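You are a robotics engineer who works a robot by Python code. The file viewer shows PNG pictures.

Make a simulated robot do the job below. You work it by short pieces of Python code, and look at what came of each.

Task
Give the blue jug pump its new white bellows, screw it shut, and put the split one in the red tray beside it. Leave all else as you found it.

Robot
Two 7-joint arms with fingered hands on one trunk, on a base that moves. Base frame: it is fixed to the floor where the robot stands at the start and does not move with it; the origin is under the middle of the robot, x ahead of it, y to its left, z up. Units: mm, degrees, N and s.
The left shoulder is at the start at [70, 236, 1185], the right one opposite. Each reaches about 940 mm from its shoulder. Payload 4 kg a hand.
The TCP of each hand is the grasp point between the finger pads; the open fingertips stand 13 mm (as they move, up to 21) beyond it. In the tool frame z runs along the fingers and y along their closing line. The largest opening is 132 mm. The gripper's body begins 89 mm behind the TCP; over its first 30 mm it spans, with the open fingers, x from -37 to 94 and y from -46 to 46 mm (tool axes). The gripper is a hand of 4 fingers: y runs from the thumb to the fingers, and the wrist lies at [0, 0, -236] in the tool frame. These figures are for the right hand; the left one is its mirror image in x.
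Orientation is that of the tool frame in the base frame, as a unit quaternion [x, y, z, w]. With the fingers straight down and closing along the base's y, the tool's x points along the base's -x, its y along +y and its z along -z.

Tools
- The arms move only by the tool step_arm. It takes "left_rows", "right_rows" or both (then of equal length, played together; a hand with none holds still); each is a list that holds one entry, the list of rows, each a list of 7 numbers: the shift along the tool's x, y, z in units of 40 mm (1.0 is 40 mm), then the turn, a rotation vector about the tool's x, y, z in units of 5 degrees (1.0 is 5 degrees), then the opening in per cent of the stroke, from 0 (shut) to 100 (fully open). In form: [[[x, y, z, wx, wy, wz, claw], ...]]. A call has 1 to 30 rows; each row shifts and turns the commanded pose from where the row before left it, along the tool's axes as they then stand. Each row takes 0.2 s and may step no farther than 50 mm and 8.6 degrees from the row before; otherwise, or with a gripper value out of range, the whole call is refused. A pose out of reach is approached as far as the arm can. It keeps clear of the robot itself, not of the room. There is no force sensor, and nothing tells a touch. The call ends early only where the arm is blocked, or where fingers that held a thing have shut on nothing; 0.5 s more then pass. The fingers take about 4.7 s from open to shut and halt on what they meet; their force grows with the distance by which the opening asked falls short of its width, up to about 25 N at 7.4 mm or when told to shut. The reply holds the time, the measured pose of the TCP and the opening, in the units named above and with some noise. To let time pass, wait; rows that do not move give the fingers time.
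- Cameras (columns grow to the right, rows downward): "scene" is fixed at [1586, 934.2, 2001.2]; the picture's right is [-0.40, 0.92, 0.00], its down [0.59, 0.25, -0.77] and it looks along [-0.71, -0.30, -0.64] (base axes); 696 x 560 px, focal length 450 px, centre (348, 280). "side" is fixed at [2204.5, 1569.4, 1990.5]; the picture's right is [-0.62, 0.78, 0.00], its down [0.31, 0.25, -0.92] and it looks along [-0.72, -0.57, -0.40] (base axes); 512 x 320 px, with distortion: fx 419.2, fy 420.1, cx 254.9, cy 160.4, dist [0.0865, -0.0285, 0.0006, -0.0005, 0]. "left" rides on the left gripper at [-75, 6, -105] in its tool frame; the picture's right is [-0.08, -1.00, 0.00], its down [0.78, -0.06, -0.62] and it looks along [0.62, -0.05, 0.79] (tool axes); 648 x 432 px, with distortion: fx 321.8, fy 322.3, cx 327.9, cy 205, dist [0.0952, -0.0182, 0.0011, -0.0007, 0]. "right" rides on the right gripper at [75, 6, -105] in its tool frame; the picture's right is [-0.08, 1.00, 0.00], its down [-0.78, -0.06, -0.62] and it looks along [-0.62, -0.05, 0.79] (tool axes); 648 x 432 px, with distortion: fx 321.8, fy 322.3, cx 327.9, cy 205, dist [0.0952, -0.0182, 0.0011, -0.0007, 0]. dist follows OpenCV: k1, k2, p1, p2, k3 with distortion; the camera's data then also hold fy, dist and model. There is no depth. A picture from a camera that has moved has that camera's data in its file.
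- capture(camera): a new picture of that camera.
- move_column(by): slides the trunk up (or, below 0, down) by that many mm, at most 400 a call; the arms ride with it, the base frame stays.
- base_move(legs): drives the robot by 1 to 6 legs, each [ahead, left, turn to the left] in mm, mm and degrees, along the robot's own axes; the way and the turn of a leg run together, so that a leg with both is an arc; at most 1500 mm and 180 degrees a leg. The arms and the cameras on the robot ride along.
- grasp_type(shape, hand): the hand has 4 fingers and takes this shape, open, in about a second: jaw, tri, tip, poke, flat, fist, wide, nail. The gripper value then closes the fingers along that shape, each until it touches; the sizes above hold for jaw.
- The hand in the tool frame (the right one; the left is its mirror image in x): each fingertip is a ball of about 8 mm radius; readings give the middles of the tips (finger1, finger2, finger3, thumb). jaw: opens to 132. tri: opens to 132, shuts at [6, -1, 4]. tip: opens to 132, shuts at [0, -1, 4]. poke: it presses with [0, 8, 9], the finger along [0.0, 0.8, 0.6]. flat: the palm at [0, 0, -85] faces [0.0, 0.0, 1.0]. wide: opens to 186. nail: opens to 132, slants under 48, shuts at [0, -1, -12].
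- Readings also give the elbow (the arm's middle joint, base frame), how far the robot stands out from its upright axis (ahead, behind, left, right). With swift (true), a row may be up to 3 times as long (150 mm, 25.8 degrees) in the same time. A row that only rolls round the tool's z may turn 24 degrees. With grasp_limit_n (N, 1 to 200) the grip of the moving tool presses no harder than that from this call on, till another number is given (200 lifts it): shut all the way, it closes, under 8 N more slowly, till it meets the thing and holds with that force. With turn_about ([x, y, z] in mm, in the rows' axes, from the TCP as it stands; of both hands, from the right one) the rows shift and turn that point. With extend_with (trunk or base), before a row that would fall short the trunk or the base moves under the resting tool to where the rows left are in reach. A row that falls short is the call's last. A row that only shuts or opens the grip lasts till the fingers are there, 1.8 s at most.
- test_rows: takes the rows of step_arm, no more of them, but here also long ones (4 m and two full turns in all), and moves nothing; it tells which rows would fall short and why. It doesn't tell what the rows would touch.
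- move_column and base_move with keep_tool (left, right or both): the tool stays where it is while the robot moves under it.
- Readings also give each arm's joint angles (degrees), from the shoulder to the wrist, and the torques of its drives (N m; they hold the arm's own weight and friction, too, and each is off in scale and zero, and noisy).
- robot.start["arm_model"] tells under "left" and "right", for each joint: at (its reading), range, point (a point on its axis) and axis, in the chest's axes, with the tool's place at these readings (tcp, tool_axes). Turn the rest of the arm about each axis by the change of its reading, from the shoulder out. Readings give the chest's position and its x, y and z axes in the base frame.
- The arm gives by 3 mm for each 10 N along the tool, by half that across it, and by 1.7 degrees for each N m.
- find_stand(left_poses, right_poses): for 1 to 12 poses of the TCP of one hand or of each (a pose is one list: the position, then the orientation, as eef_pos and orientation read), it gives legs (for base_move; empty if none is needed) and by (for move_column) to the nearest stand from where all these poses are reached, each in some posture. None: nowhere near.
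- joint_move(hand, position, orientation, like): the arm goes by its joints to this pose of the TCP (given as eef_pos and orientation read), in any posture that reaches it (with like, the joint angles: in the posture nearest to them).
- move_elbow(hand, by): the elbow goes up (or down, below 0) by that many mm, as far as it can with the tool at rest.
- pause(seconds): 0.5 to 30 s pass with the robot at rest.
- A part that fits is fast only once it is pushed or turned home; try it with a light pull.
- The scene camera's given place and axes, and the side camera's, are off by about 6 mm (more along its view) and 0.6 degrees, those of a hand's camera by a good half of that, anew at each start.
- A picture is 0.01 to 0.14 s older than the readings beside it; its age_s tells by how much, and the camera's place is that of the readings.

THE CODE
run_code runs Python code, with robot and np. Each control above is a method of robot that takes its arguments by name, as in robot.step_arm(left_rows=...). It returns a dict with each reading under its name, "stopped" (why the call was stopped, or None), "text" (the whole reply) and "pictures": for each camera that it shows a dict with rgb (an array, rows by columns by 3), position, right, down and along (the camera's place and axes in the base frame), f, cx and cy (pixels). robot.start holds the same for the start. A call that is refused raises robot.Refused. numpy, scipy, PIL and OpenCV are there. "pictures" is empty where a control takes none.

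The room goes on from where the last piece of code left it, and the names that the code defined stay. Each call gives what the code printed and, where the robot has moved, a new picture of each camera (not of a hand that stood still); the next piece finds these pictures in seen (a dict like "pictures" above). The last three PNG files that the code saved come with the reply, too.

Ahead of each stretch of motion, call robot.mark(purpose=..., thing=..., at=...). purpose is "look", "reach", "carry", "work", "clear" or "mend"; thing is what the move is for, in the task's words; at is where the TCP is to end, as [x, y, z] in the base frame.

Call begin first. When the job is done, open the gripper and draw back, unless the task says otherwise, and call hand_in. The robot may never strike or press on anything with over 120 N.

Request:
begin()

```text
The code runs in /workdir/runs/start0.
time: 0.0
left_eef_pos: [474.3, 374.3, 1185.7]
left_orientation: [-0.001, 1.0, -0.001, 0.0]
left_width: 131.9
left_shape: jaw
left_fingertips: [[-23.5, 74.4, 5.1], [0.0, 74.5, 5.1], [22.8, 73.7, 4.9], [-0.3, -75.7, 4.1]]
left_joint angles: [-15.1, 146.5, 26.0, 94.5, -83.8, 53.3, -150.9]
left_joint torques: [13.14, 7.5, 5.97, -5.65, 0.0, -0.02, 0.07]
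left_elbow: [170.6, 415.5, 1462.8]
right_eef_pos: [407.5, -54.6, 1175.1]
right_orientation: [0.0, 1.0, -0.001, -0.001]
right_width: 131.7
right_shape: jaw
right_fingertips: [[23.2, 74.7, 4.9], [-0.5, 74.1, 5.1], [-22.8, 73.9, 5.0], [1.3, -75.8, 4.0]]
right_joint angles: [144.7, 19.3, -101.6, 105.9, -83.7, 51.3, 84.2]
right_joint torques: [13.39, 2.53, 5.6, -6.2, 0.07, -0.09, 0.32]
right_elbow: [273.6, -321.8, 1457.8]
trunk travel left (down, up): [-664.0, 276.0]
robot x, y, heading: [-0.8, -2.1, -0.1]
stands out: [574.0, 288.0, 499.0, 384.0]
chest position: [3.3, 1.8, 1183.9]
chest axes: [[1.0, 0.0, -0.0028], [0.0, 1.0, -0.0009], [0.0028, 0.0009, 1.0]]
at 0 s; pictures: scene, right, left, side
```

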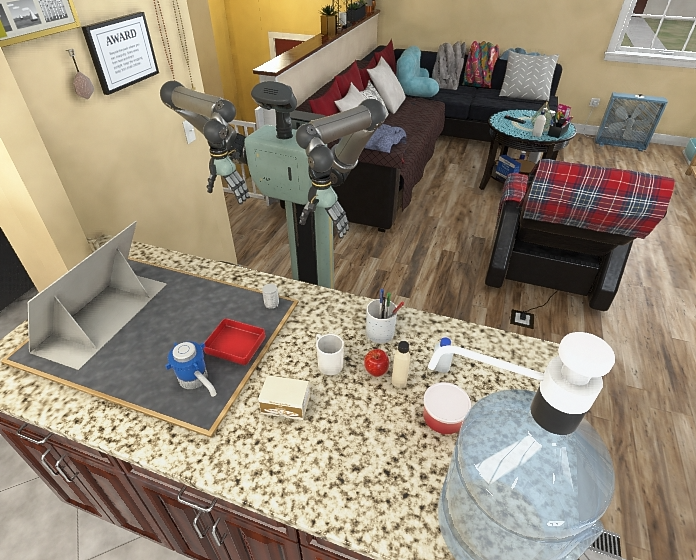

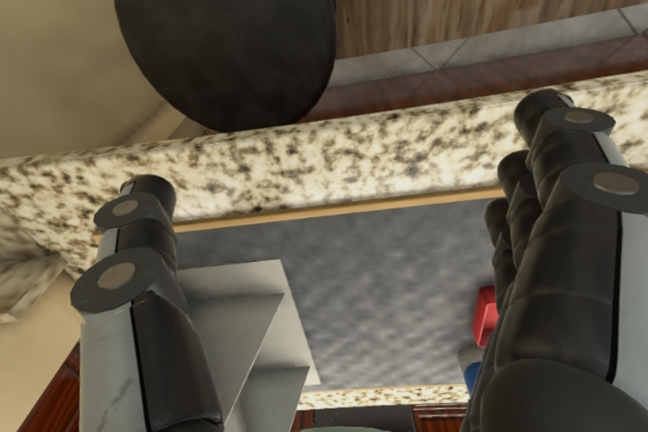

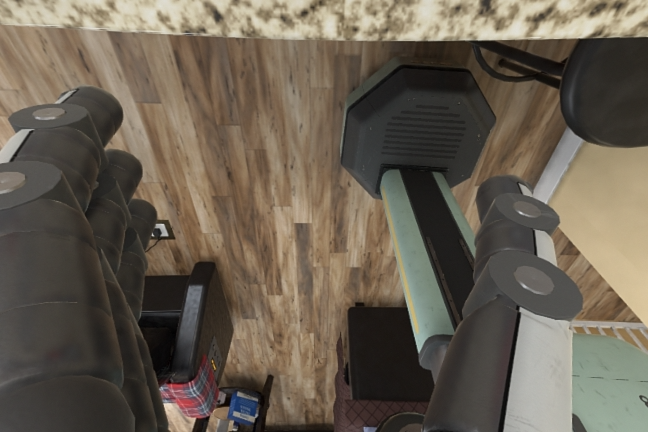

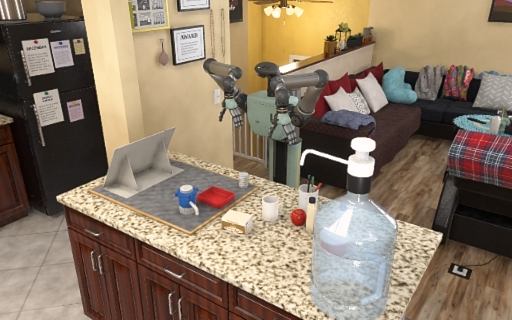

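```python
from PIL import Image
import cv2, json
print(robot.start.keys())
print(robot.start['arm_model'])
P=robot.start['pictures']
for k,v in P.items():
    print(k,{a:b for a,b in v.items() if a!='rgb'})
def crop(p,box,s,name):
    im=Image.fromarray(p['rgb'] if isinstance(p,dict) else p).crop(box)
    im=im.resize((int(im.width*s),int(im.height*s)),Image.LANCZOS)
    im.save(name)
crop(P['scene'],(140,265,320,425),6,'a.png')
crop(P['side'],(160,160,280,240),8,'b.png')
crop(P['scene'],(0,200,200,400),5,'c.png')
```

```text
dict_keys(['stopped', 'text', 'time', 'left_eef_pos', 'left_orientation', 'left_width', 'left_shape', 'left_fingertips', 'left_joint angles', 'left_joint torques', 'left_elbow', 'right_eef_pos', 'right_orientation', 'right_width', 'right_shape', 'right_fingertips', 'right_joint angles', 'right_joint torques', 'right_elbow', 'trunk travel left (down, up)', 'robot x, y, heading', 'stands out', 'chest position', 'chest axes', 'pictures', 'arm_model'])
{'left': {'at': [-15.06, 146.46, 25.99, 94.48, -83.78, 53.3, -150.88], 'range': [[-66.0, 170.0], [-23.0, 147.0], [-147.0, 147.0], [2.0, 144.0], [-84.0, 84.0], [-115.0, 115.0], [-172.0, 172.0]], 'point': [[66.6, 161.2, 0.6], [66.6, 234.4, 0.7], [89.0, 291.9, 84.7], [170.3, 414.6, 280.7], [434.6, 316.9, 289.1], [465.4, 371.9, 242.4], [465.7, 372.0, 187.4]], 'axis': [[0.0, -1.0, -0.0009], [0.9664, 0.0002, -0.2571], [-0.2143, -0.5518, -0.806], [0.2958, 0.7498, -0.5919], [-0.2863, -0.5216, -0.8037], [-0.8739, 0.4861, -0.0042], [-0.0052, -0.0008, 1.0]], 'slides': [False, False, False, False, False, False, False], 'tcp': [466.7, 372.1, 6.0], 'tool_axes': [[-1.0, -0.0006, -0.0052], [-0.0006, 1.0, 0.0008], [0.0052, 0.0008, -1.0]]}, 'right': {'at': [144.66, 19.26, -101.55, 105.91, -83.66, 51.26, 84.16], 'range': [[-66.0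, 170.0], [-23.0, 147.0], [-147.0, 147.0], [2.0, 144.0], [-84.0, 84.0], [-115.0, 115.0], [-172.0, 172.0]], 'point': [[66.6, -163.4, 0.3], [66.6, -236.6, 0.2], [123.3, -271.1, 80.6], [266.5, -322.4, 272.9], [338.5, -49.9, 278.5], [399.6, -56.1, 229.7], [399.8, -56.0, 174.7]], 'axis': [[0.0, -1.0, -0.0009], [0.8174, 0.0005, -0.5761], [0.5439, -0.3306, 0.7713], [-0.7628, 0.1885, 0.6186], [0.6189, -0.0644, 0.7828], [0.1021, 0.9948, 0.0012], [0.0045, 0.0007, -1.0]], 'slides': [False, False, False, False, False, False, False], 'tcp': [400.7, -55.9, -6.7], 'tool_axes': [[-1.0, 0.0004, -0.0045], [0.0004, 1.0, 0.0007], [0.0045, 0.0007, -1.0]]}}
scene {'position': array([1586. ,  934.2, 2001.2]), 'right': array([-0.396 ,  0.9183,  0.    ]), 'down': array([ 0.5862,  0.2528, -0.7697]), 'along': array([-0.7068, -0.3048, -0.6384]), 'f': 449.5, 'cx': 348.0, 'cy': 280.0, 'age_s': 0.099}
right {'position': array([ 331.7,  -48. , 1280.3]), 'right': array([ 7.75e-02,  9.97e-01, -3.00e-04]), 'down': array([ 0.785 , -0.0608,  0.6165]), 'along': array([ 0.6147, -0.0481, -0.7874]), 'f': 321.8, 'cx': 327.9, 'cy': 205.0, 'fy': 322.3, 'dist': array([ 0.0952, -0.0182,  0.0011, -0.0007,  0.    ]), 'model': 'radial', 'age_s': 0.014}
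left {'position': array([ 546. ,  378.2, 1289.5]), 'right': array([ 7.69e-02, -9.97e-01,  6.00e-04]), 'down': array([-0.7859, -0.0603,  0.6155]), 'along': array([-0.6136, -0.0478, -0.7882]), 'f': 321.8, 'cx': 327.9, 'cy': 205.0, 'fy': 322.3, 'dist': array([ 0.0952, -0.0182,  0.0011, -0.0007,  0.    ]), 'model': 'radial', 'age_s': 0.021}
side {'position': array([2204.5, 1569.4, 1990.5]), 'right': array([-0.6196,  0.7849,  0.    ]), 'down': array([ 0.3148,  0.2485, -0.916 ]), 'along': array([-0.719 , -0.5675, -0.4011]), 'f': 419.2, 'cx': 254.9, 'cy': 160.4, 'fy': 420.1, 'dist': array([ 0.0865, -0.0285,  0.0006, -0.0005,  0.    ]), 'model': 'radial', 'age_s': 0.093}
at 0 s; pictures: a.png, b.png, c.png
```

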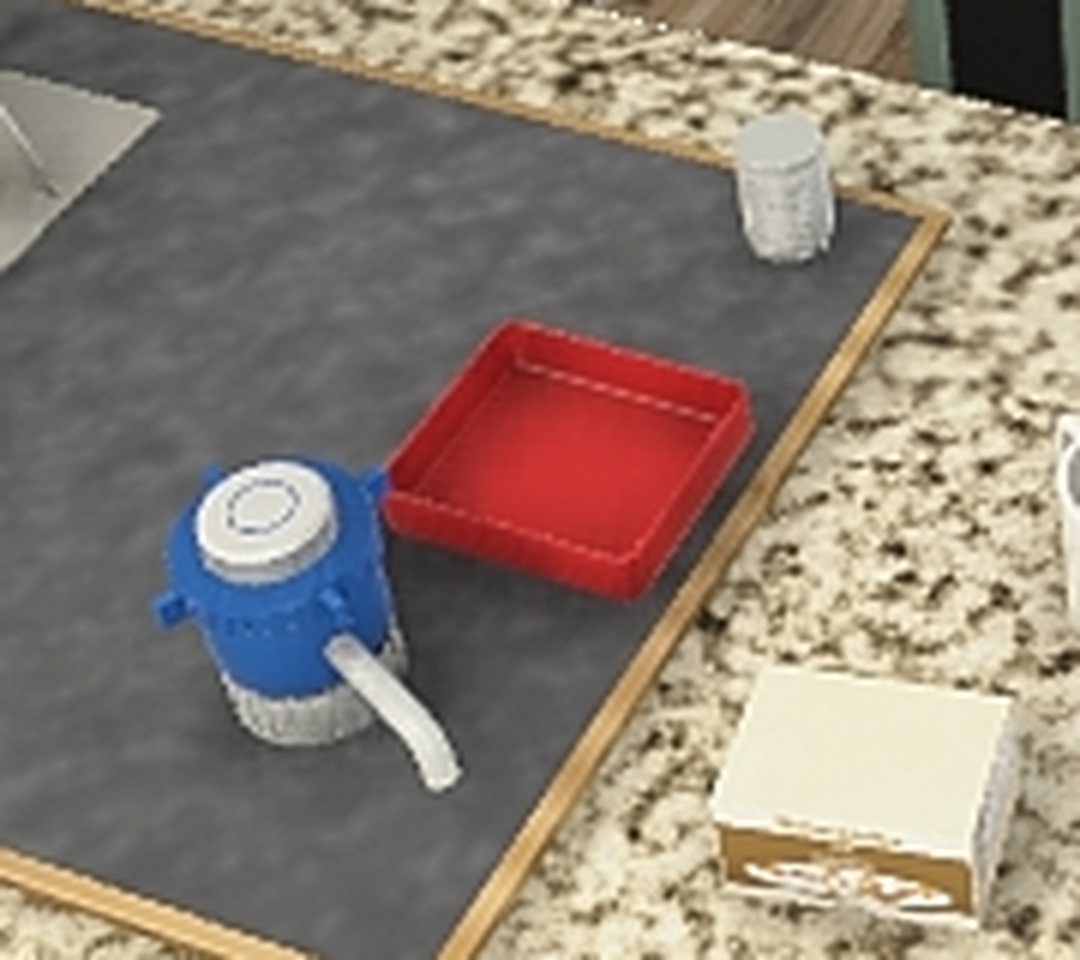

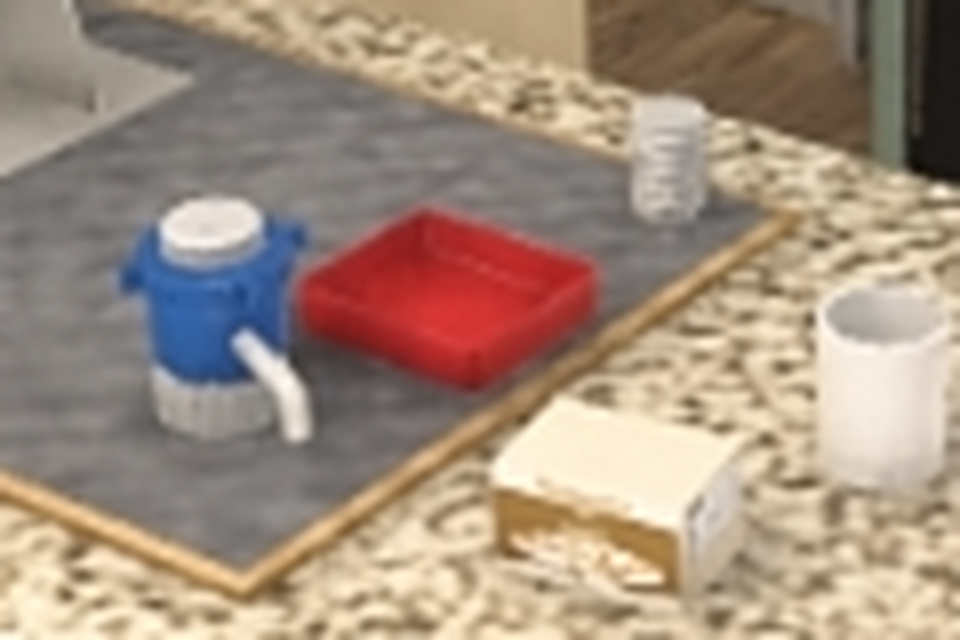

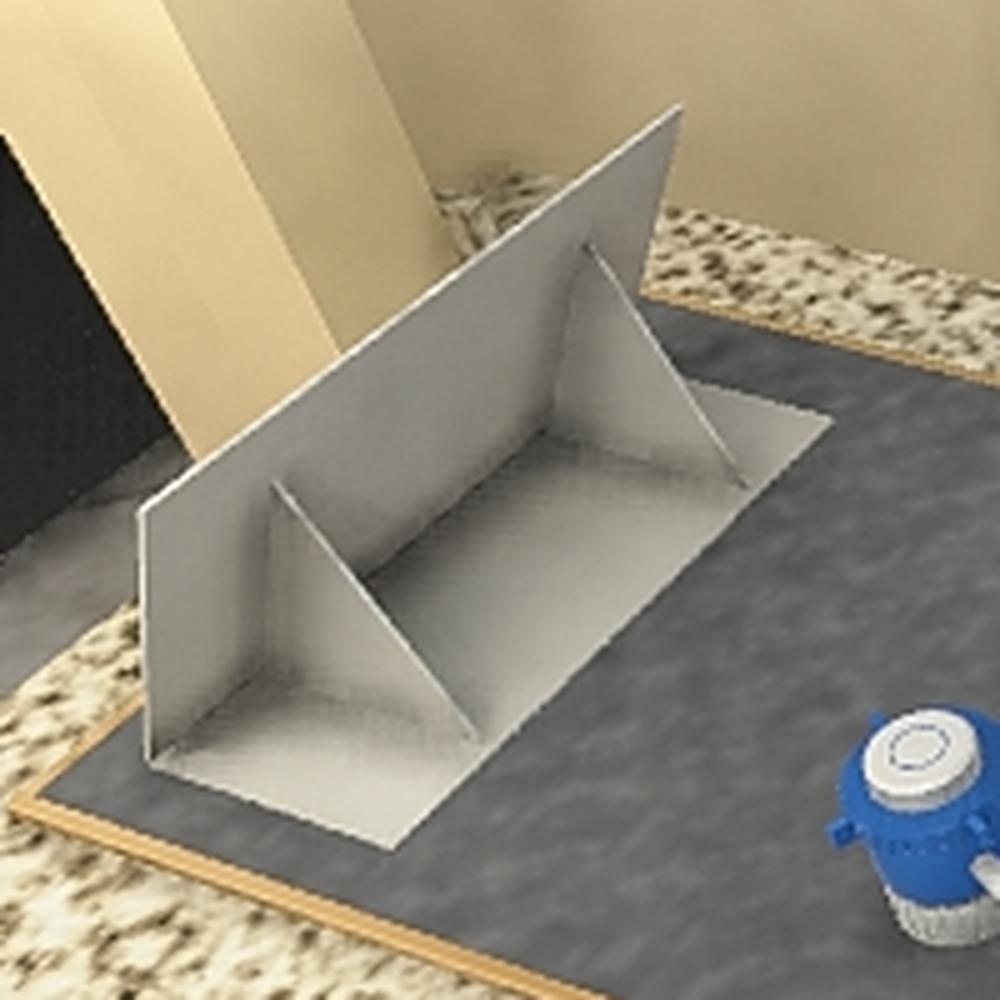

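```python
from scipy.spatial.transform import Rotation as R
def ray(p,u,v):
    fy=p.get('fy',p['f'])
    if 'dist' in p:
        K=np.array([[p['f'],0,p['cx']],[0,fy,p['cy']],[0,0,1]])
        x,y=cv2.undistortPoints(np.array([[[u,v]]],float),K,np.array(p['dist'],float))[0,0]
    else:
        x,y=(u-p['cx'])/p['f'],(v-p['cy'])/fy
    d=np.array(p['along'])+x*np.array(p['right'])+y*np.array(p['down'])
    return np.array(p['position'],float),d/np.linalg.norm(d)
def proj(p,X):
    X=np.atleast_2d(np.array(X,float))-p['position']
    z=X@p['along'];x=X@p['right']/z;y=X@p['down']/z
    if 'dist' in p:
        k1,k2,p1,p2,k3=p['dist'];r2=x*x+y*y
        s=1+k1*r2+k2*r2**2+k3*r2**3
        x,y=x*s+2*p1*x*y+p2*(r2+2*x*x),y*s+p1*(r2+2*y*y)+2*p2*x*y
    return np.c_[p['cx']+p['f']*x,p['cy']+p.get('fy',p['f'])*y]
def tri(*obs):
    A=np.zeros((3,3));b=np.zeros(3);rs=[]
    for p,u,v in obs:
        o,d=ray(p,u,v);M=np.eye(3)-np.outer(d,d);A+=M;b+=M@o;rs.append((o,M))
    X=np.linalg.solve(A,b)
    return X.round(1),[round(np.linalg.norm(M@(X-o)),1) for o,M in rs]
def onz(p,u,v,z):
    o,d=ray(p,u,v);return (o+d*(z-o[2])/d[2]).round(1)
def avg(cam,n=8):
    ps=[robot.capture(camera=cam)['pictures'][cam] for i in range(n)]
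    q=dict(ps[-1]);q['rgb']=np.mean([p['rgb'].astype(float) for p in ps],0).round().astype(np.uint8)
    for k in ['position','right','down','along']:
        q[k]=np.mean([p[k] for p in ps],0)
    return q
S=avg('scene');D=avg('side')
S0,D0=S,D
def a(u,v): return (S,140+u/6-.5,265+v/6-.5)
def b(u,v): return (D,160+u/8-.5,160+v/8-.5)
print('button',tri(a(263,507),b(211,220)))
print('mat corner far',tri(a(950,212),b(803,215)))
print('spout tip',tri(a(442,780),b(298,438)))
print('bellows top',tri(a(778,138),b(668,107)))
print('tray corners',tri(a(514,320),b(424,208)),tri(a(746,384),b(598,264)),tri(a(635,560),b(473,351)),tri(a(385,485),b(298,285)))
print('lug',tri(a(167,608),b(130,277)),tri(a(378,482),b(295,235)))
crop(S,(150,325,230,405),12,'a.png')
crop(D,(168,178,208,222),22,'b.png')
crop(S,(250,275,290,315),20,'c.png')
```

```text
button (array([ 998.2,  189.5, 1062.3]), [np.float64(3.7), np.float64(3.7)])
mat corner far (array([560.5, 301.4, 922.9]), [np.float64(4.6), np.float64(4.6)])
spout tip (array([1043.2,  302.1,  973.8]), [np.float64(4.0), np.float64(4.0)])
bellows top (array([ 627.6,  235.6, 1011.4]), [np.float64(5.3), np.float64(5.3)])
tray corners (array([778.3, 152.1, 969.7]), [np.float64(2.7), np.float64(2.7)]) (array([768.2, 294.3, 969.6]), [np.float64(4.5), np.float64(4.5)]) (array([893.1, 303.5, 965. ]), [np.float64(2.1), np.float64(2.1)]) (array([903.4, 161. , 968.1]), [np.float64(2.6), np.float64(2.6)])
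lug (array([1050.2,  172.4, 1040.2]), [np.float64(4.5), np.float64(4.5)]) (array([ 949.2,  209.8, 1038.4]), [np.float64(3.0), np.float64(3.0)])
at 0 s; pictures: a.png, b.png, c.png
```

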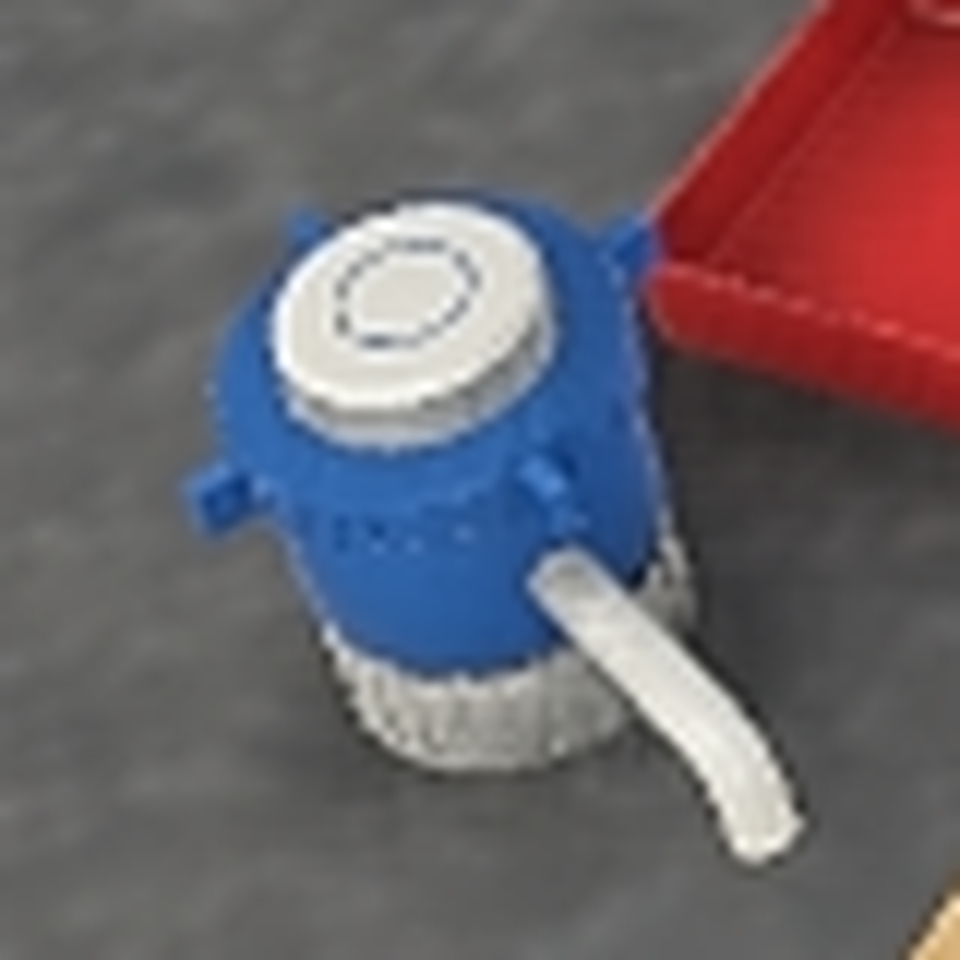

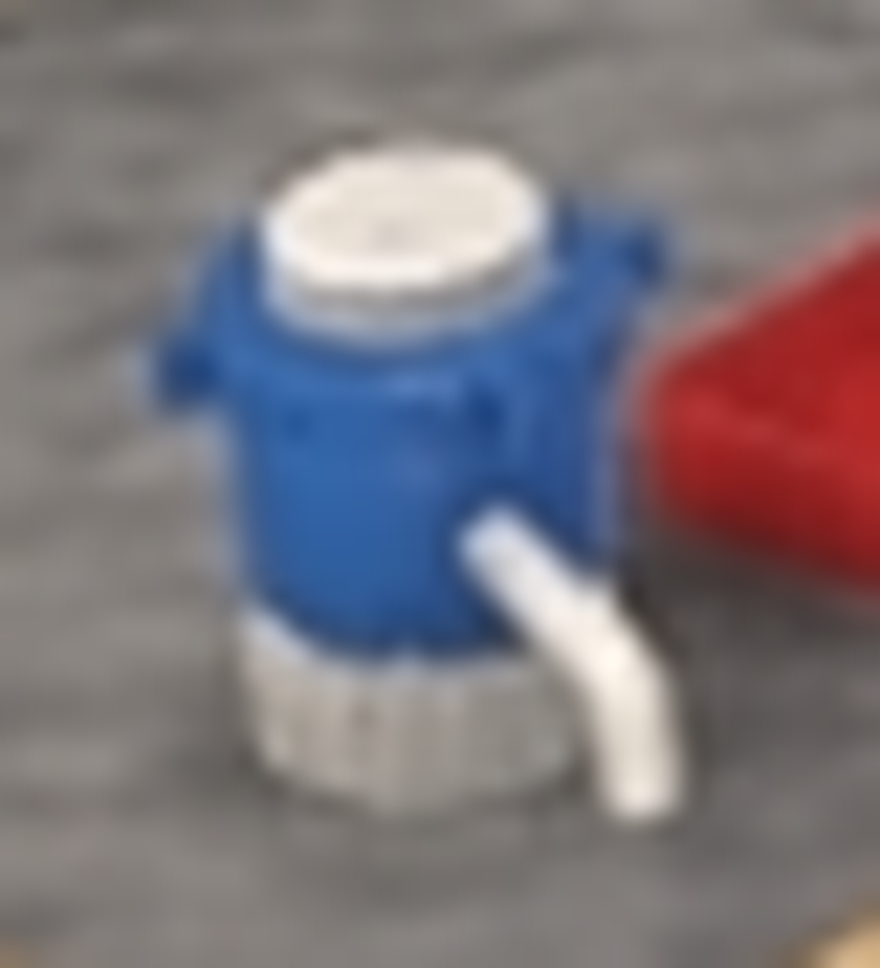

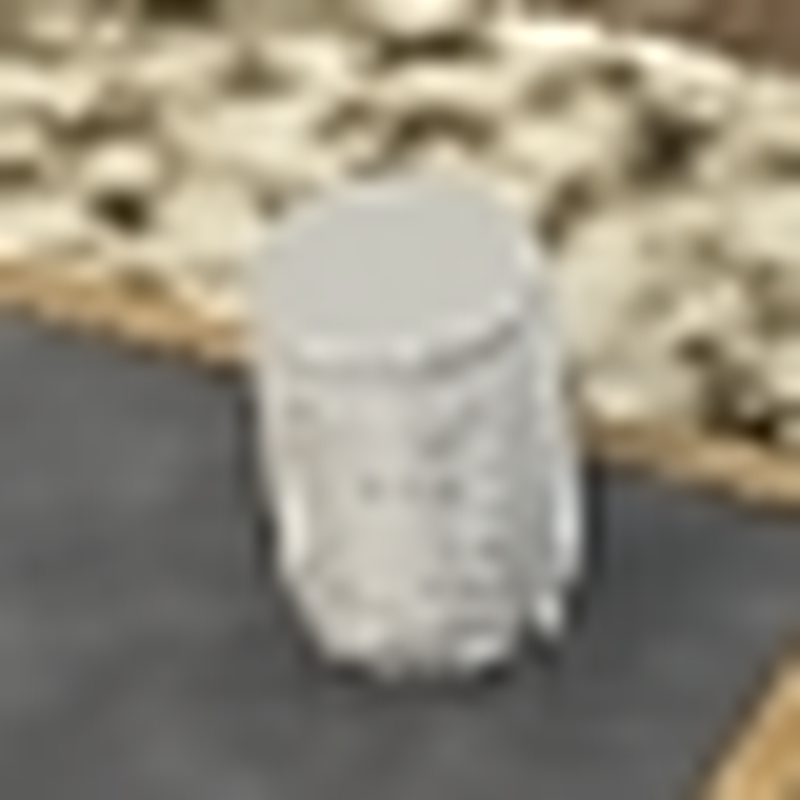

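```python
RC=avg('right');LC=avg('left')
RC0,LC0=RC,LC
crop(RC,(0,0,648,432),2,'a.png')
crop(S,(150,70,400,250),5,'b.png')
crop(D,(190,50,340,160),8,'c.png')
print(robot.capture(camera='scene')['text'])
```

```text
taken
at 0 s; pictures: a.png, b.png, c.png
```

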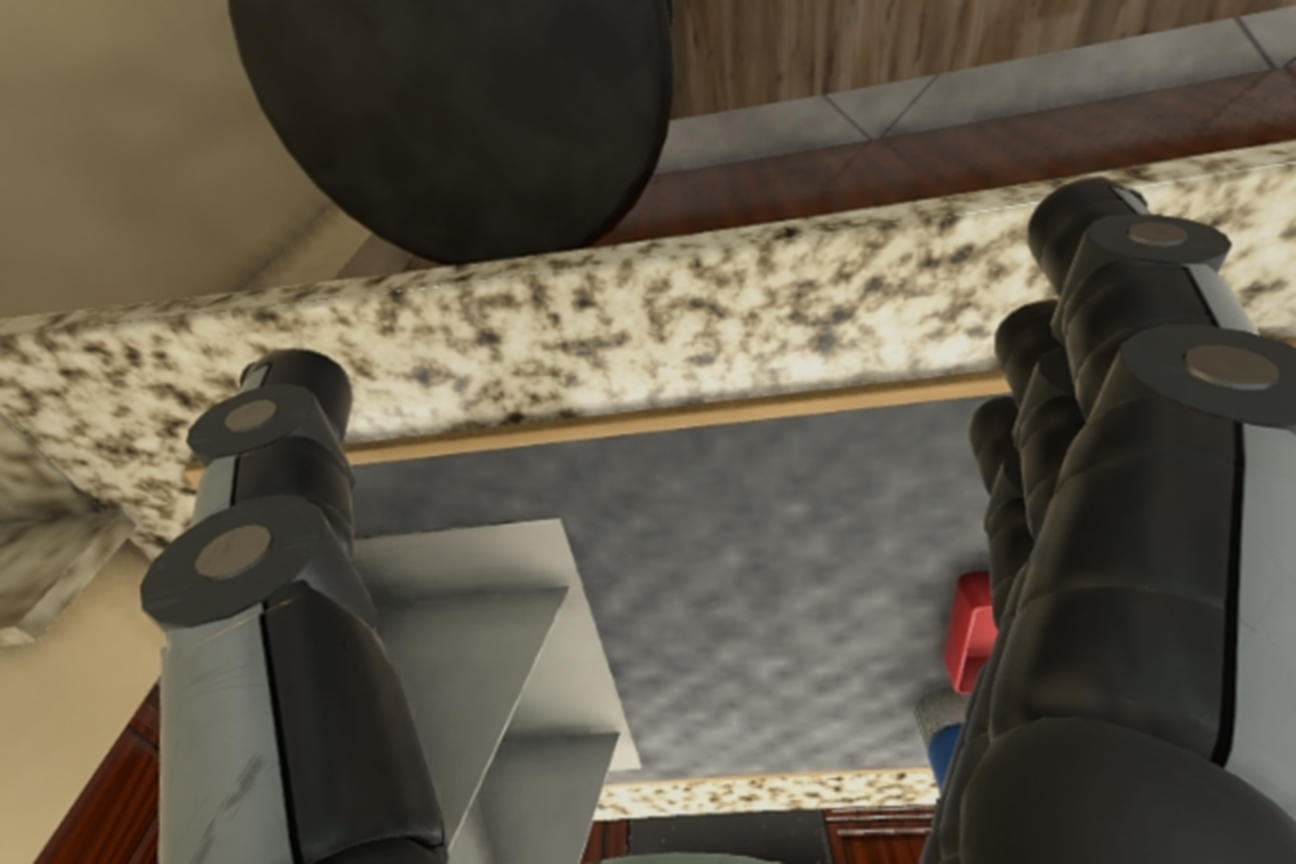

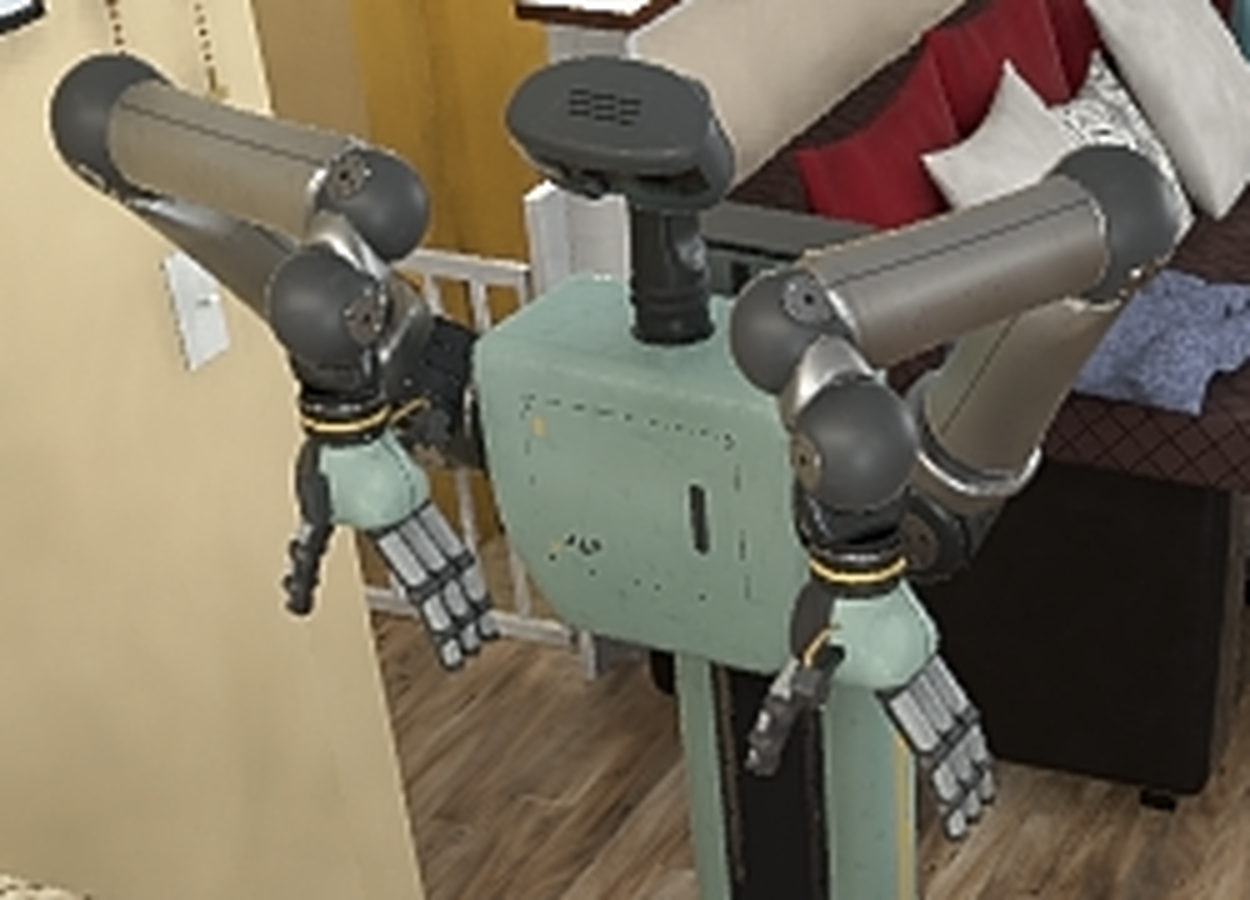

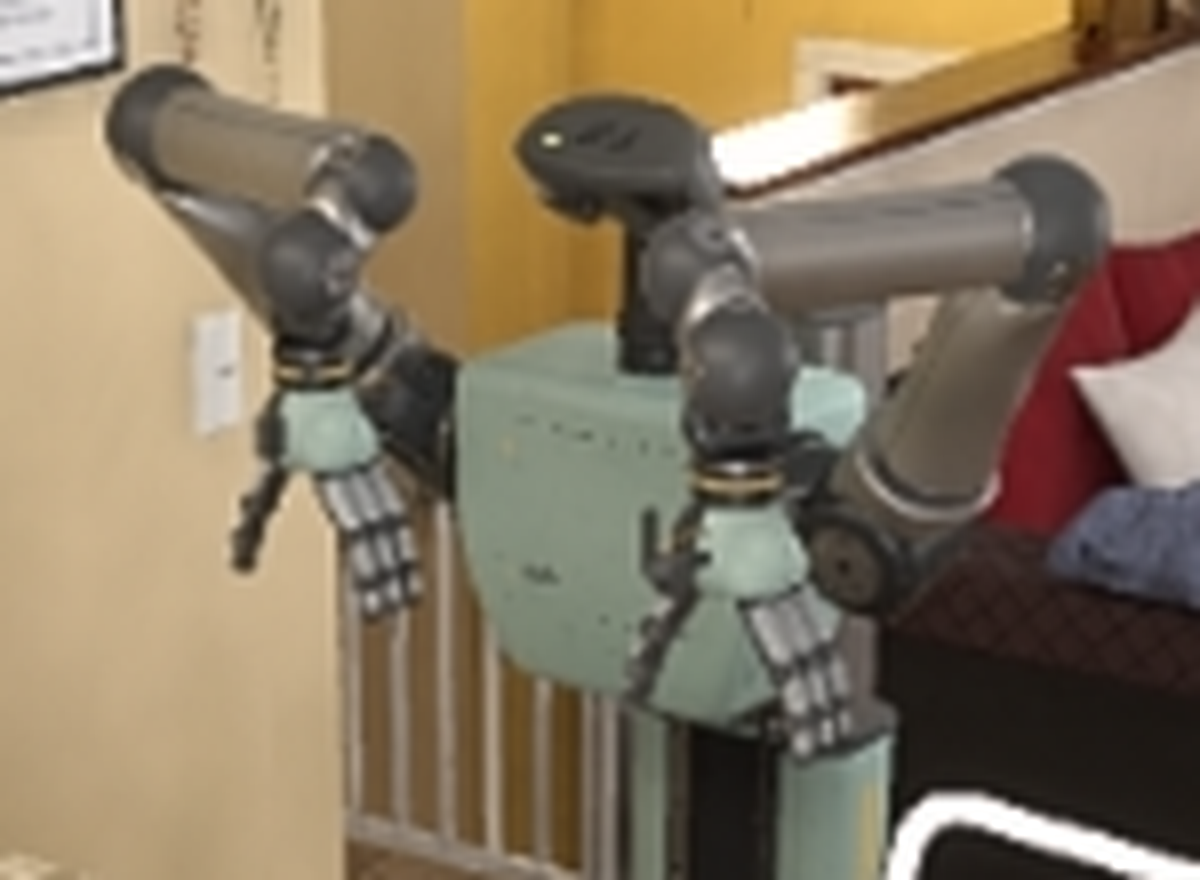

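```python
from scipy.optimize import least_squares
st=robot.start
def tipsW(s,h):
    Rm=R.from_quat(s[h+'_orientation']);return np.array(s[h+'_eef_pos'])+Rm.apply(np.array(s[h+'_fingertips']))
for h in ['right','left']:
    T=np.vstack([tipsW(st,h),st[h+'_elbow']])
    print(h,T.round(0))
    print('S',((proj(S,T)+.5-[150,70])*5).round(0).tolist())
    print('D',((proj(D,T)+.5-[190,50])*8).round(0).tolist())
def c_(u,v): return (S,u/5-.5,200+v/5-.5)
def r_(u,v): return (RC,u/2-.5,v/2-.5)
print(tri(c_(833,420),r_(560,519)))
print(tri(c_(391,848),r_(639,768)))
print(tri(c_(748,488),r_(568,587)))
print(tri(c_(481,742),r_(618,733)))
print(tri(a(514,320),r_(972,608)))
print(tri(a(385,485),r_(960,692)))
```

```text
right [[ 384.   20. 1170.]
 [ 408.   19. 1170.]
 [ 430.   19. 1170.]
 [ 406. -130. 1171.]
 [ 274. -322. 1458.]]
S [[500.0, 652.0], [481.0, 667.0], [464.0, 681.0], [313.0, 624.0], [133.0, 146.0]]
D [[406.0, 611.0], [384.0, 620.0], [365.0, 627.0], [238.0, 577.0], [160.0, 143.0]]
left [[ 498.  449. 1180.]
 [ 474.  449. 1180.]
 [ 451.  448. 1181.]
 [ 475.  299. 1182.]
 [ 171.  416. 1463.]]
S [[969.0, 851.0], [984.0, 832.0], [997.0, 814.0], [778.0, 781.0], [1118.0, 235.0]]
D [[796.0, 774.0], [816.0, 763.0], [834.0, 753.0], [632.0, 712.0], [1036.0, 244.0]]
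(array([ 699.4, -158.3,  945.2]), [np.float64(9.4), np.float64(9.4)])
(array([1114.7, -135. ,  942.1]), [np.float64(8.1), np.float64(8.1)])
(array([ 781.7, -164.4,  944.7]), [np.float64(8.3), np.float64(8.3)])
(array([1032.1, -150.1,  943.5]), [np.float64(8.4), np.float64(8.4)])
(array([782.6, 156.9, 974.1]), [np.float64(3.3), np.float64(3.3)])
(array([907.2, 169.5, 973.7]), [np.float64(5.9), np.float64(5.9)])
at 0 s; pictures: none, as the robot has not moved
```

```python
CAMS=['scene','side','right','left']
corr={c:np.zeros(6) for c in CAMS}
def fix(p,cam,c=None):
    c=corr[cam] if c is None else c
    M=np.c_[p['right'],p['down'],p['along']]
    U,_,Vt=np.linalg.svd(M);M=U@Vt
    M2=M@R.from_rotvec(np.radians(c[3:])).as_matrix()
    q=dict(p);q['position']=np.array(p['position'])+M@c[:3];q['right'],q['down'],q['along']=M2.T
    return q
OBS=[];KNOWN={}
def ob(name,cam,t,sig=0.5): OBS.append((name,cam,t[0],t[1],t[2],sig))
def s2(u,v): return (S,150+u/5-.5,70+v/5-.5)
def d2(u,v): return (D,190+u/8-.5,50+v/8-.5)
for h,so,do in [('right',[(490,628),(470,642),(452,658),(298,602)],[(411,595),(391,603),(371,610),(243,563)]),('left',[(957,828),(972,810),(985,792),(763,762)],[(803,750),(823,742),(840,732),(637,692)])]:
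    T=tipsW(st,h)
    for i in range(4):
        n=f'{h}{i}';KNOWN[n]=T[i];ob(n,'scene',s2(*so[i]),.8);ob(n,'side',d2(*do[i]),.8)
def pair(n,**k):
    for cam,t in k.items(): ob(n,cam,t)
pair('st1',scene=c_(833,420),right=r_(560,519),side=b(194,76))
pair('st2',scene=c_(391,848),right=r_(639,768))
pair('st3',scene=c_(748,488),right=r_(568,587))
pair('st4',scene=c_(481,742),right=r_(618,733))
pair('tr1',scene=a(514,320),side=b(424,208),right=r_(972,608))
pair('tr4',scene=a(385,485),side=b(298,285),right=r_(960,692))
pair('tr2',scene=a(746,384),side=b(598,264))
pair('tr3',scene=a(635,560),side=b(473,351))
pair('button',scene=a(263,507),side=b(211,220))
pair('matc',scene=a(950,212),side=b(803,215))
pair('spout',scene=a(442,780),side=b(298,438))
pair('newtop',scene=a(778,138),side=b(668,107))
pair('lugA',scene=a(167,608),side=b(130,277))
pair('lugC',scene=a(378,482),side=b(295,235))
PT={}
def BA(verbose=True):
    names=sorted({o[0] for o in OBS if o[0] not in KNOWN})
    x0=[corr[c] for c in CAMS]
    for n in names:
        x0.append(tri(*[(fix(o[2],o[1]),o[3],o[4]) for o in OBS if o[0]==n])[0])
    x0=np.concatenate(x0)
    sg=np.concatenate([[4,4,7,.4,.4,.4]]*2+[[2.2,2.2,3.5,.25,.25,.25]]*2)
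    def res(x):
        r=[x[:24]/sg]
        for n,cam,p,u,v,s in OBS:
            i=CAMS.index(cam);X=KNOWN[n] if n in KNOWN else x[24+3*names.index(n):][:3]
            r.append((proj(fix(p,cam,x[6*i:6*i+6]),X)[0]-[u,v])/s)
        return np.concatenate(r)
    sol=least_squares(res,x0,loss='soft_l1',f_scale=2)
    x=sol.x;cov=np.linalg.pinv(sol.jac.T@sol.jac);sd=np.sqrt(np.diag(cov))
    for i,c in enumerate(CAMS):
        corr[c]=x[6*i:6*i+6]
        if verbose: print(c,corr[c].round(2),sd[6*i:6*i+6].round(2))
    rr=res(x)[24:].reshape(-1,2)
    for j,n in enumerate(names):
        PT[n]=x[24+3*j:][:3]
        if verbose: print(n,PT[n].round(1),sd[24+3*j:][:3].round(1),[round(float(np.linalg.norm(rr[k])*o[5]),1) for k,o in enumerate(OBS) if o[0]==n])
    if verbose: print('known',[round(float(np.linalg.norm(rr[k])*o[5]),1) for k,o in enumerate(OBS) if o[0] in KNOWN])
BA()
```

```text
scene [ 0.9   2.06 -1.04 -0.48  0.27 -0.04] [3.41 3.73 4.65 0.14 0.13 0.18]
side [ 0.05  1.    1.   -0.3  -0.1   0.02] [3.73 3.86 5.99 0.1  0.1  0.24]
right [-0.5   0.52 -1.61 -0.08 -0.08 -0.01] [1.94 2.03 2.88 0.22 0.22 0.21]
left [ 0.  0. -0. -0.  0. -0.] [2.2  2.2  3.5  0.25 0.25 0.25]
button [1008.   199.4 1056.6] [5.5 6.4 6.9] [0.0, 0.0]
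lugA [1059.8  181.5 1034.4] [5.1 6.4 7. ] [0.2, 0.3]
lugC [ 959.9  221.  1033.6] [5.7 6.2 7. ] [0.1, 0.2]
matc [582.8 318.3 924. ] [8.9 6.  8.3] [0.1, 0.1]
newtop [ 646.9  251.2 1010.1] [8.6 6.6 8. ] [0.2, 0.3]
spout [1054.3  312.4  970.2] [4.8 5.2 6.7] [0.1, 0.2]
st1 [ 704.7 -154.8  934.7] [2.3 2.4 2.6] [0.4, 0.2, 0.4]
st2 [1121.  -131.3  935.9] [2.8 3.2 3.4] [0.0, 0.0]
st3 [ 787.8 -161.3  935.6] [2.6 2.5 2.8] [0.2, 0.1]
st4 [1038.3 -146.4  936.7] [2.8 3.  3.2] [0.0, 0.0]
tr1 [793.1 164.7 966.5] [2.5 2.5 2.5] [0.8, 0.1, 0.3]
tr2 [784.3 308.  967.9] [6.8 5.6 7.4] [0.1, 0.2]
tr3 [905.8 316.3 962.5] [5.8 5.3 7. ] [0.3, 0.5]
tr4 [917.4 177.7 967.2] [2.7 2.6 2.8] [0.3, 0.6, 0.3]
known [0.6, 0.3, 0.5, 0.3, 0.1, 0.2, 0.4, 0.6, 0.3, 0.6, 0.1, 0.3, 0.0, 0.2, 0.8, 0.1]
at 0 s; pictures: none, as the robot has not moved
```

```python
from PIL import ImageDraw
def circ(c,r,z,n=72):
    t=np.linspace(0,2*np.pi,n+1);return np.c_[c[0]+r*np.cos(t),c[1]+r*np.sin(t),np.full(n+1,z)]
def overlay(p,cam,box,s,name,curves,gain=1.0,gamma=1.0):
    q=fix(p,cam)
    rgb=(np.clip((p['rgb']/255.*gain),0,1)**gamma*255).astype(np.uint8)
    im=Image.fromarray(rgb).crop(box);im=im.resize((int(im.width*s),int(im.height*s)),Image.LANCZOS)
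    d=ImageDraw.Draw(im);cols=['red','lime','yellow','magenta','cyan','orange']
    for i,C in enumerate(curves):
        uv=(proj(q,C)+.5-box[:2])*s
        if len(uv)==1: d.ellipse([uv[0,0]-3,uv[0,1]-3,uv[0,0]+3,uv[0,1]+3],outline=cols[i%6])
        else: d.line([tuple(x) for x in uv],fill=cols[i%6],width=1)
    im.save(name)
Sf=fix(S,'scene');Df=fix(D,'side')
def A12(u,v): return (Sf,150+u/12-.5,325+v/12-.5)
for z in [1055,1060,1065]: print(onz(*A12(408,298),z))
c=onz(*A12(408,298),1059)
cv=[circ(c,30,1059),circ(c,46,1042),circ(c,46,1028),circ(c,40,969),circ(c,40,934)]
overlay(S,'scene',(150,325,230,405),12,'a.png',cv)
overlay(D,'side',(168,178,208,222),22,'b.png',cv)
for nm,uv in dict(A=(205,480),B=(550,490),C=(645,222),D=(300,215)).items():
    X=onz(*A12(*uv),1042);print(nm,X,np.linalg.norm((X-c)[:2]).round(1),np.degrees(np.arctan2(*(X-c)[1::-1])).round(1))
n=onz(Sf,250+398/20-.5,275+265/20-.5,1012);print(n)
overlay(S,'scene',(250,275,290,315),20,'c.png',[circ(n,25,1012),circ(n,25,934)])
for nm,uv in dict(e1=(237,262),e2=(555,348),e3=(140,243),mug=(330,370),pen=(380,338),apple=(376,368),bottle=(400,386),box1=(260,411),box2=(302,418),box3=(309,392),matn=(298,300),matf=(213,434),matl=(4,361),can=(441,370),tub=(446,425),jug=(510,545)).items():
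    print(nm,onz(Sf,*uv,925))
```

```text
[1007.8  199.3 1055. ]
[1010.9  203.2 1060. ]
[1014.   207.1 1065. ]
A [1061.3  182.2 1042. ] 54.9 -21.6
B [1033.   255.1 1042. ] 57.4 66.7
C [ 958.7  225.1 1042. ] 56.4 156.3
D [ 989.1  149.1 1042. ] 57.4 -111.7
[ 650.1  253.6 1012. ]
e1 [ 4.856e+02 -5.000e-01  9.250e+02]
e2 [ 460.7 1168.1  925. ]
e3 [ 536.3 -436.7  925. ]
mug [820.2 553.3 925. ]
pen [639.4 646.7 925. ]
apple [758.5 677.4 925. ]
bottle [792.7 764.3 925. ]
box1 [1025.   435.9  925. ]
box2 [998.7 552.3 925. ]
box3 [915.6 531.4 925. ]
matn [584.4 319.7 925. ]
matf [1134.   359.2  925. ]
matl [1181.9 -373.   925. ]
can [688.4 859.2 925. ]
tub [864.9 917.4 925. ]
jug [1099.7 1116.7  925. ]
at 0 s; pictures: a.png, b.png, c.png
```

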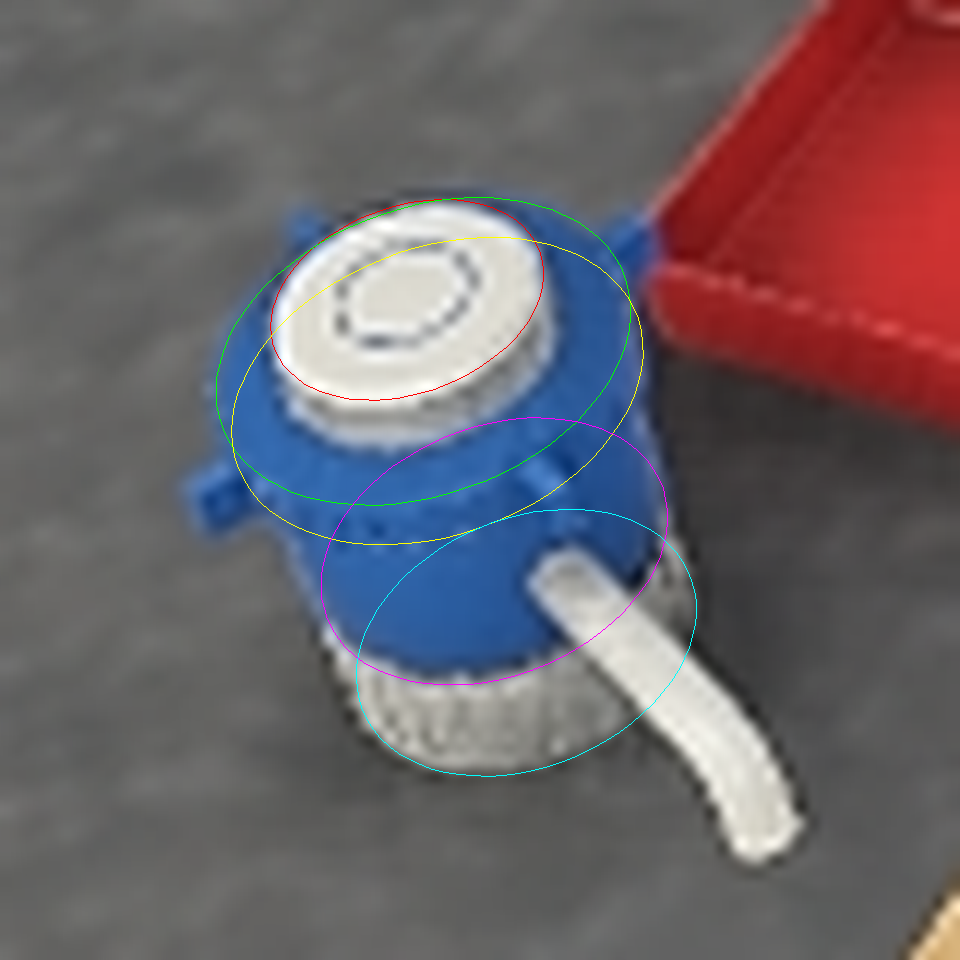

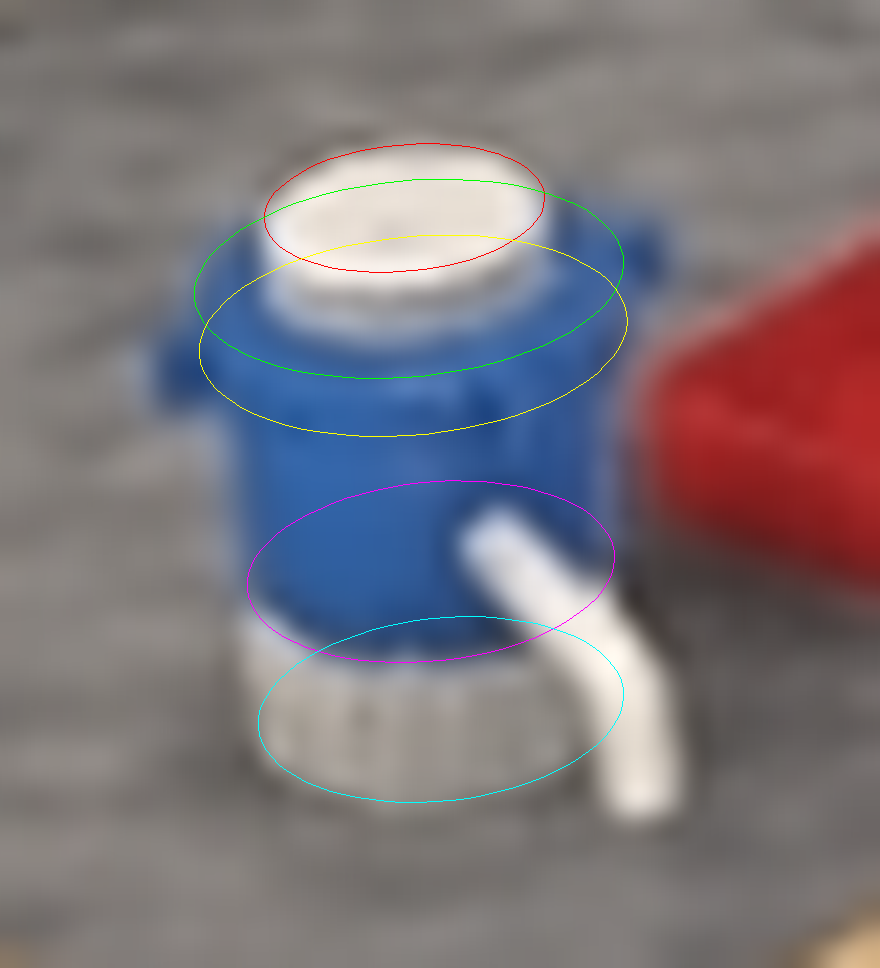

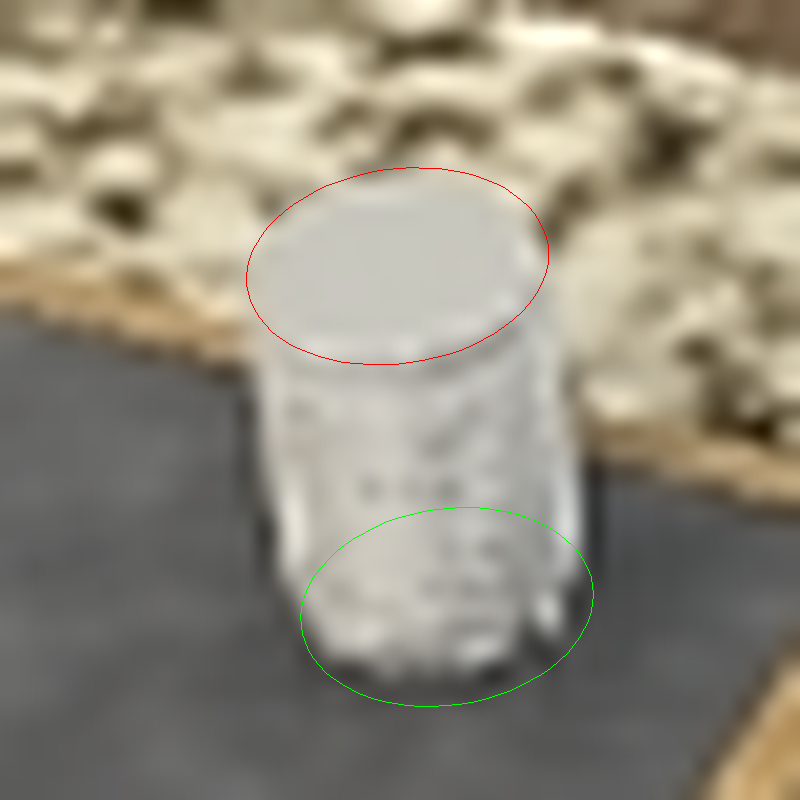

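```python
crop(LC,(300,0,648,260),3.5,'a.png')
Rf=fix(RC,'right')
for z in [0,150,250]:
    print(z,[onz(LC,u,v,z)[:2].tolist() for u,v in [(398,58),(468,68),(495,118),(471,180),(341,163),(346,97)]])
print('edge L',[onz(LC,u,v,925).tolist() for u,v in [(50,28),(330,40),(600,38)]])
print('edge R',[onz(Rf,u/2,v/2,925).tolist() for u,v in [(430,290),(1000,210)]])
print('cab floor',[onz(Rf,u/2,v/2,0).tolist() for u,v in [(660,172),(1270,70)]])
for z in [550,650,750]:
  print('stool R',[onz(Rf,u/2,v/2,z)[:2].tolist() for u,v in [(670,60),(650,180),(470,265),(232,10)]])
  print('stool L',[onz(LC,u,v,z)[:2].tolist() for u,v in [(561,95),(580,42),(585,140),(630,147)]])
for z in [0,200,400]: print('leg',[onz(LC,u,v,z)[:2].tolist() for u,v in [(472,44),(500,78),(560,70)]])
```

```text
0 [[247.8, 94.7], [228.9, -172.0], [46.3, -349.4], [-256.9, -361.8], [-208.7, 258.7], [93.3, 269.8]]
150 [[282.5, 127.7], [265.8, -108.0], [104.5, -264.8], [-163.5, -275.7], [-120.9, 272.6], [146.0, 282.5]]
250 [[305.6, 149.7], [290.4, -65.3], [143.2, -208.3], [-101.2, -218.3], [-62.4, 281.8], [181.1, 290.9]]
edge L [[456.2, 637.5, 925.0], [473.2, 370.2, 925.0], [489.0, 106.9, 925.0]]
edge R [[507.5, -200.5, 925.0], [485.0, 129.9, 925.0]]
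cab floor [[748.8, -74.8, 0.0], [683.4, 967.6, 0.0]]
stool R [[463.4, -45.6], [577.3, -75.3], [663.1, -302.3], [399.4, -452.2]]
stool L [[318.7, -158.7], [422.0, -138.5], [216.6, -270.5], [204.5, -382.7]]
stool R [[445.3, -46.0], [543.7, -71.7], [617.7, -267.6], [390.1, -397.0]]
stool L [[349.4, -86.1], [438.7, -68.7], [261.2, -182.8], [250.7, -279.8]]
stool R [[427.2, -46.4], [510.0, -68.0], [572.4, -232.9], [380.7, -341.9]]
stool L [[380.1, -13.5], [455.5, 1.2], [305.7, -95.0], [296.9, -176.9]]
leg [[307.5, -156.8], [200.3, -303.3], [237.7, -505.6]]
leg [[344.5, -73.8], [253.9, -197.6], [285.6, -368.5]]
leg [[381.5, 9.2], [307.5, -91.9], [333.4, -231.5]]
at 0 s; pictures: a.png
```

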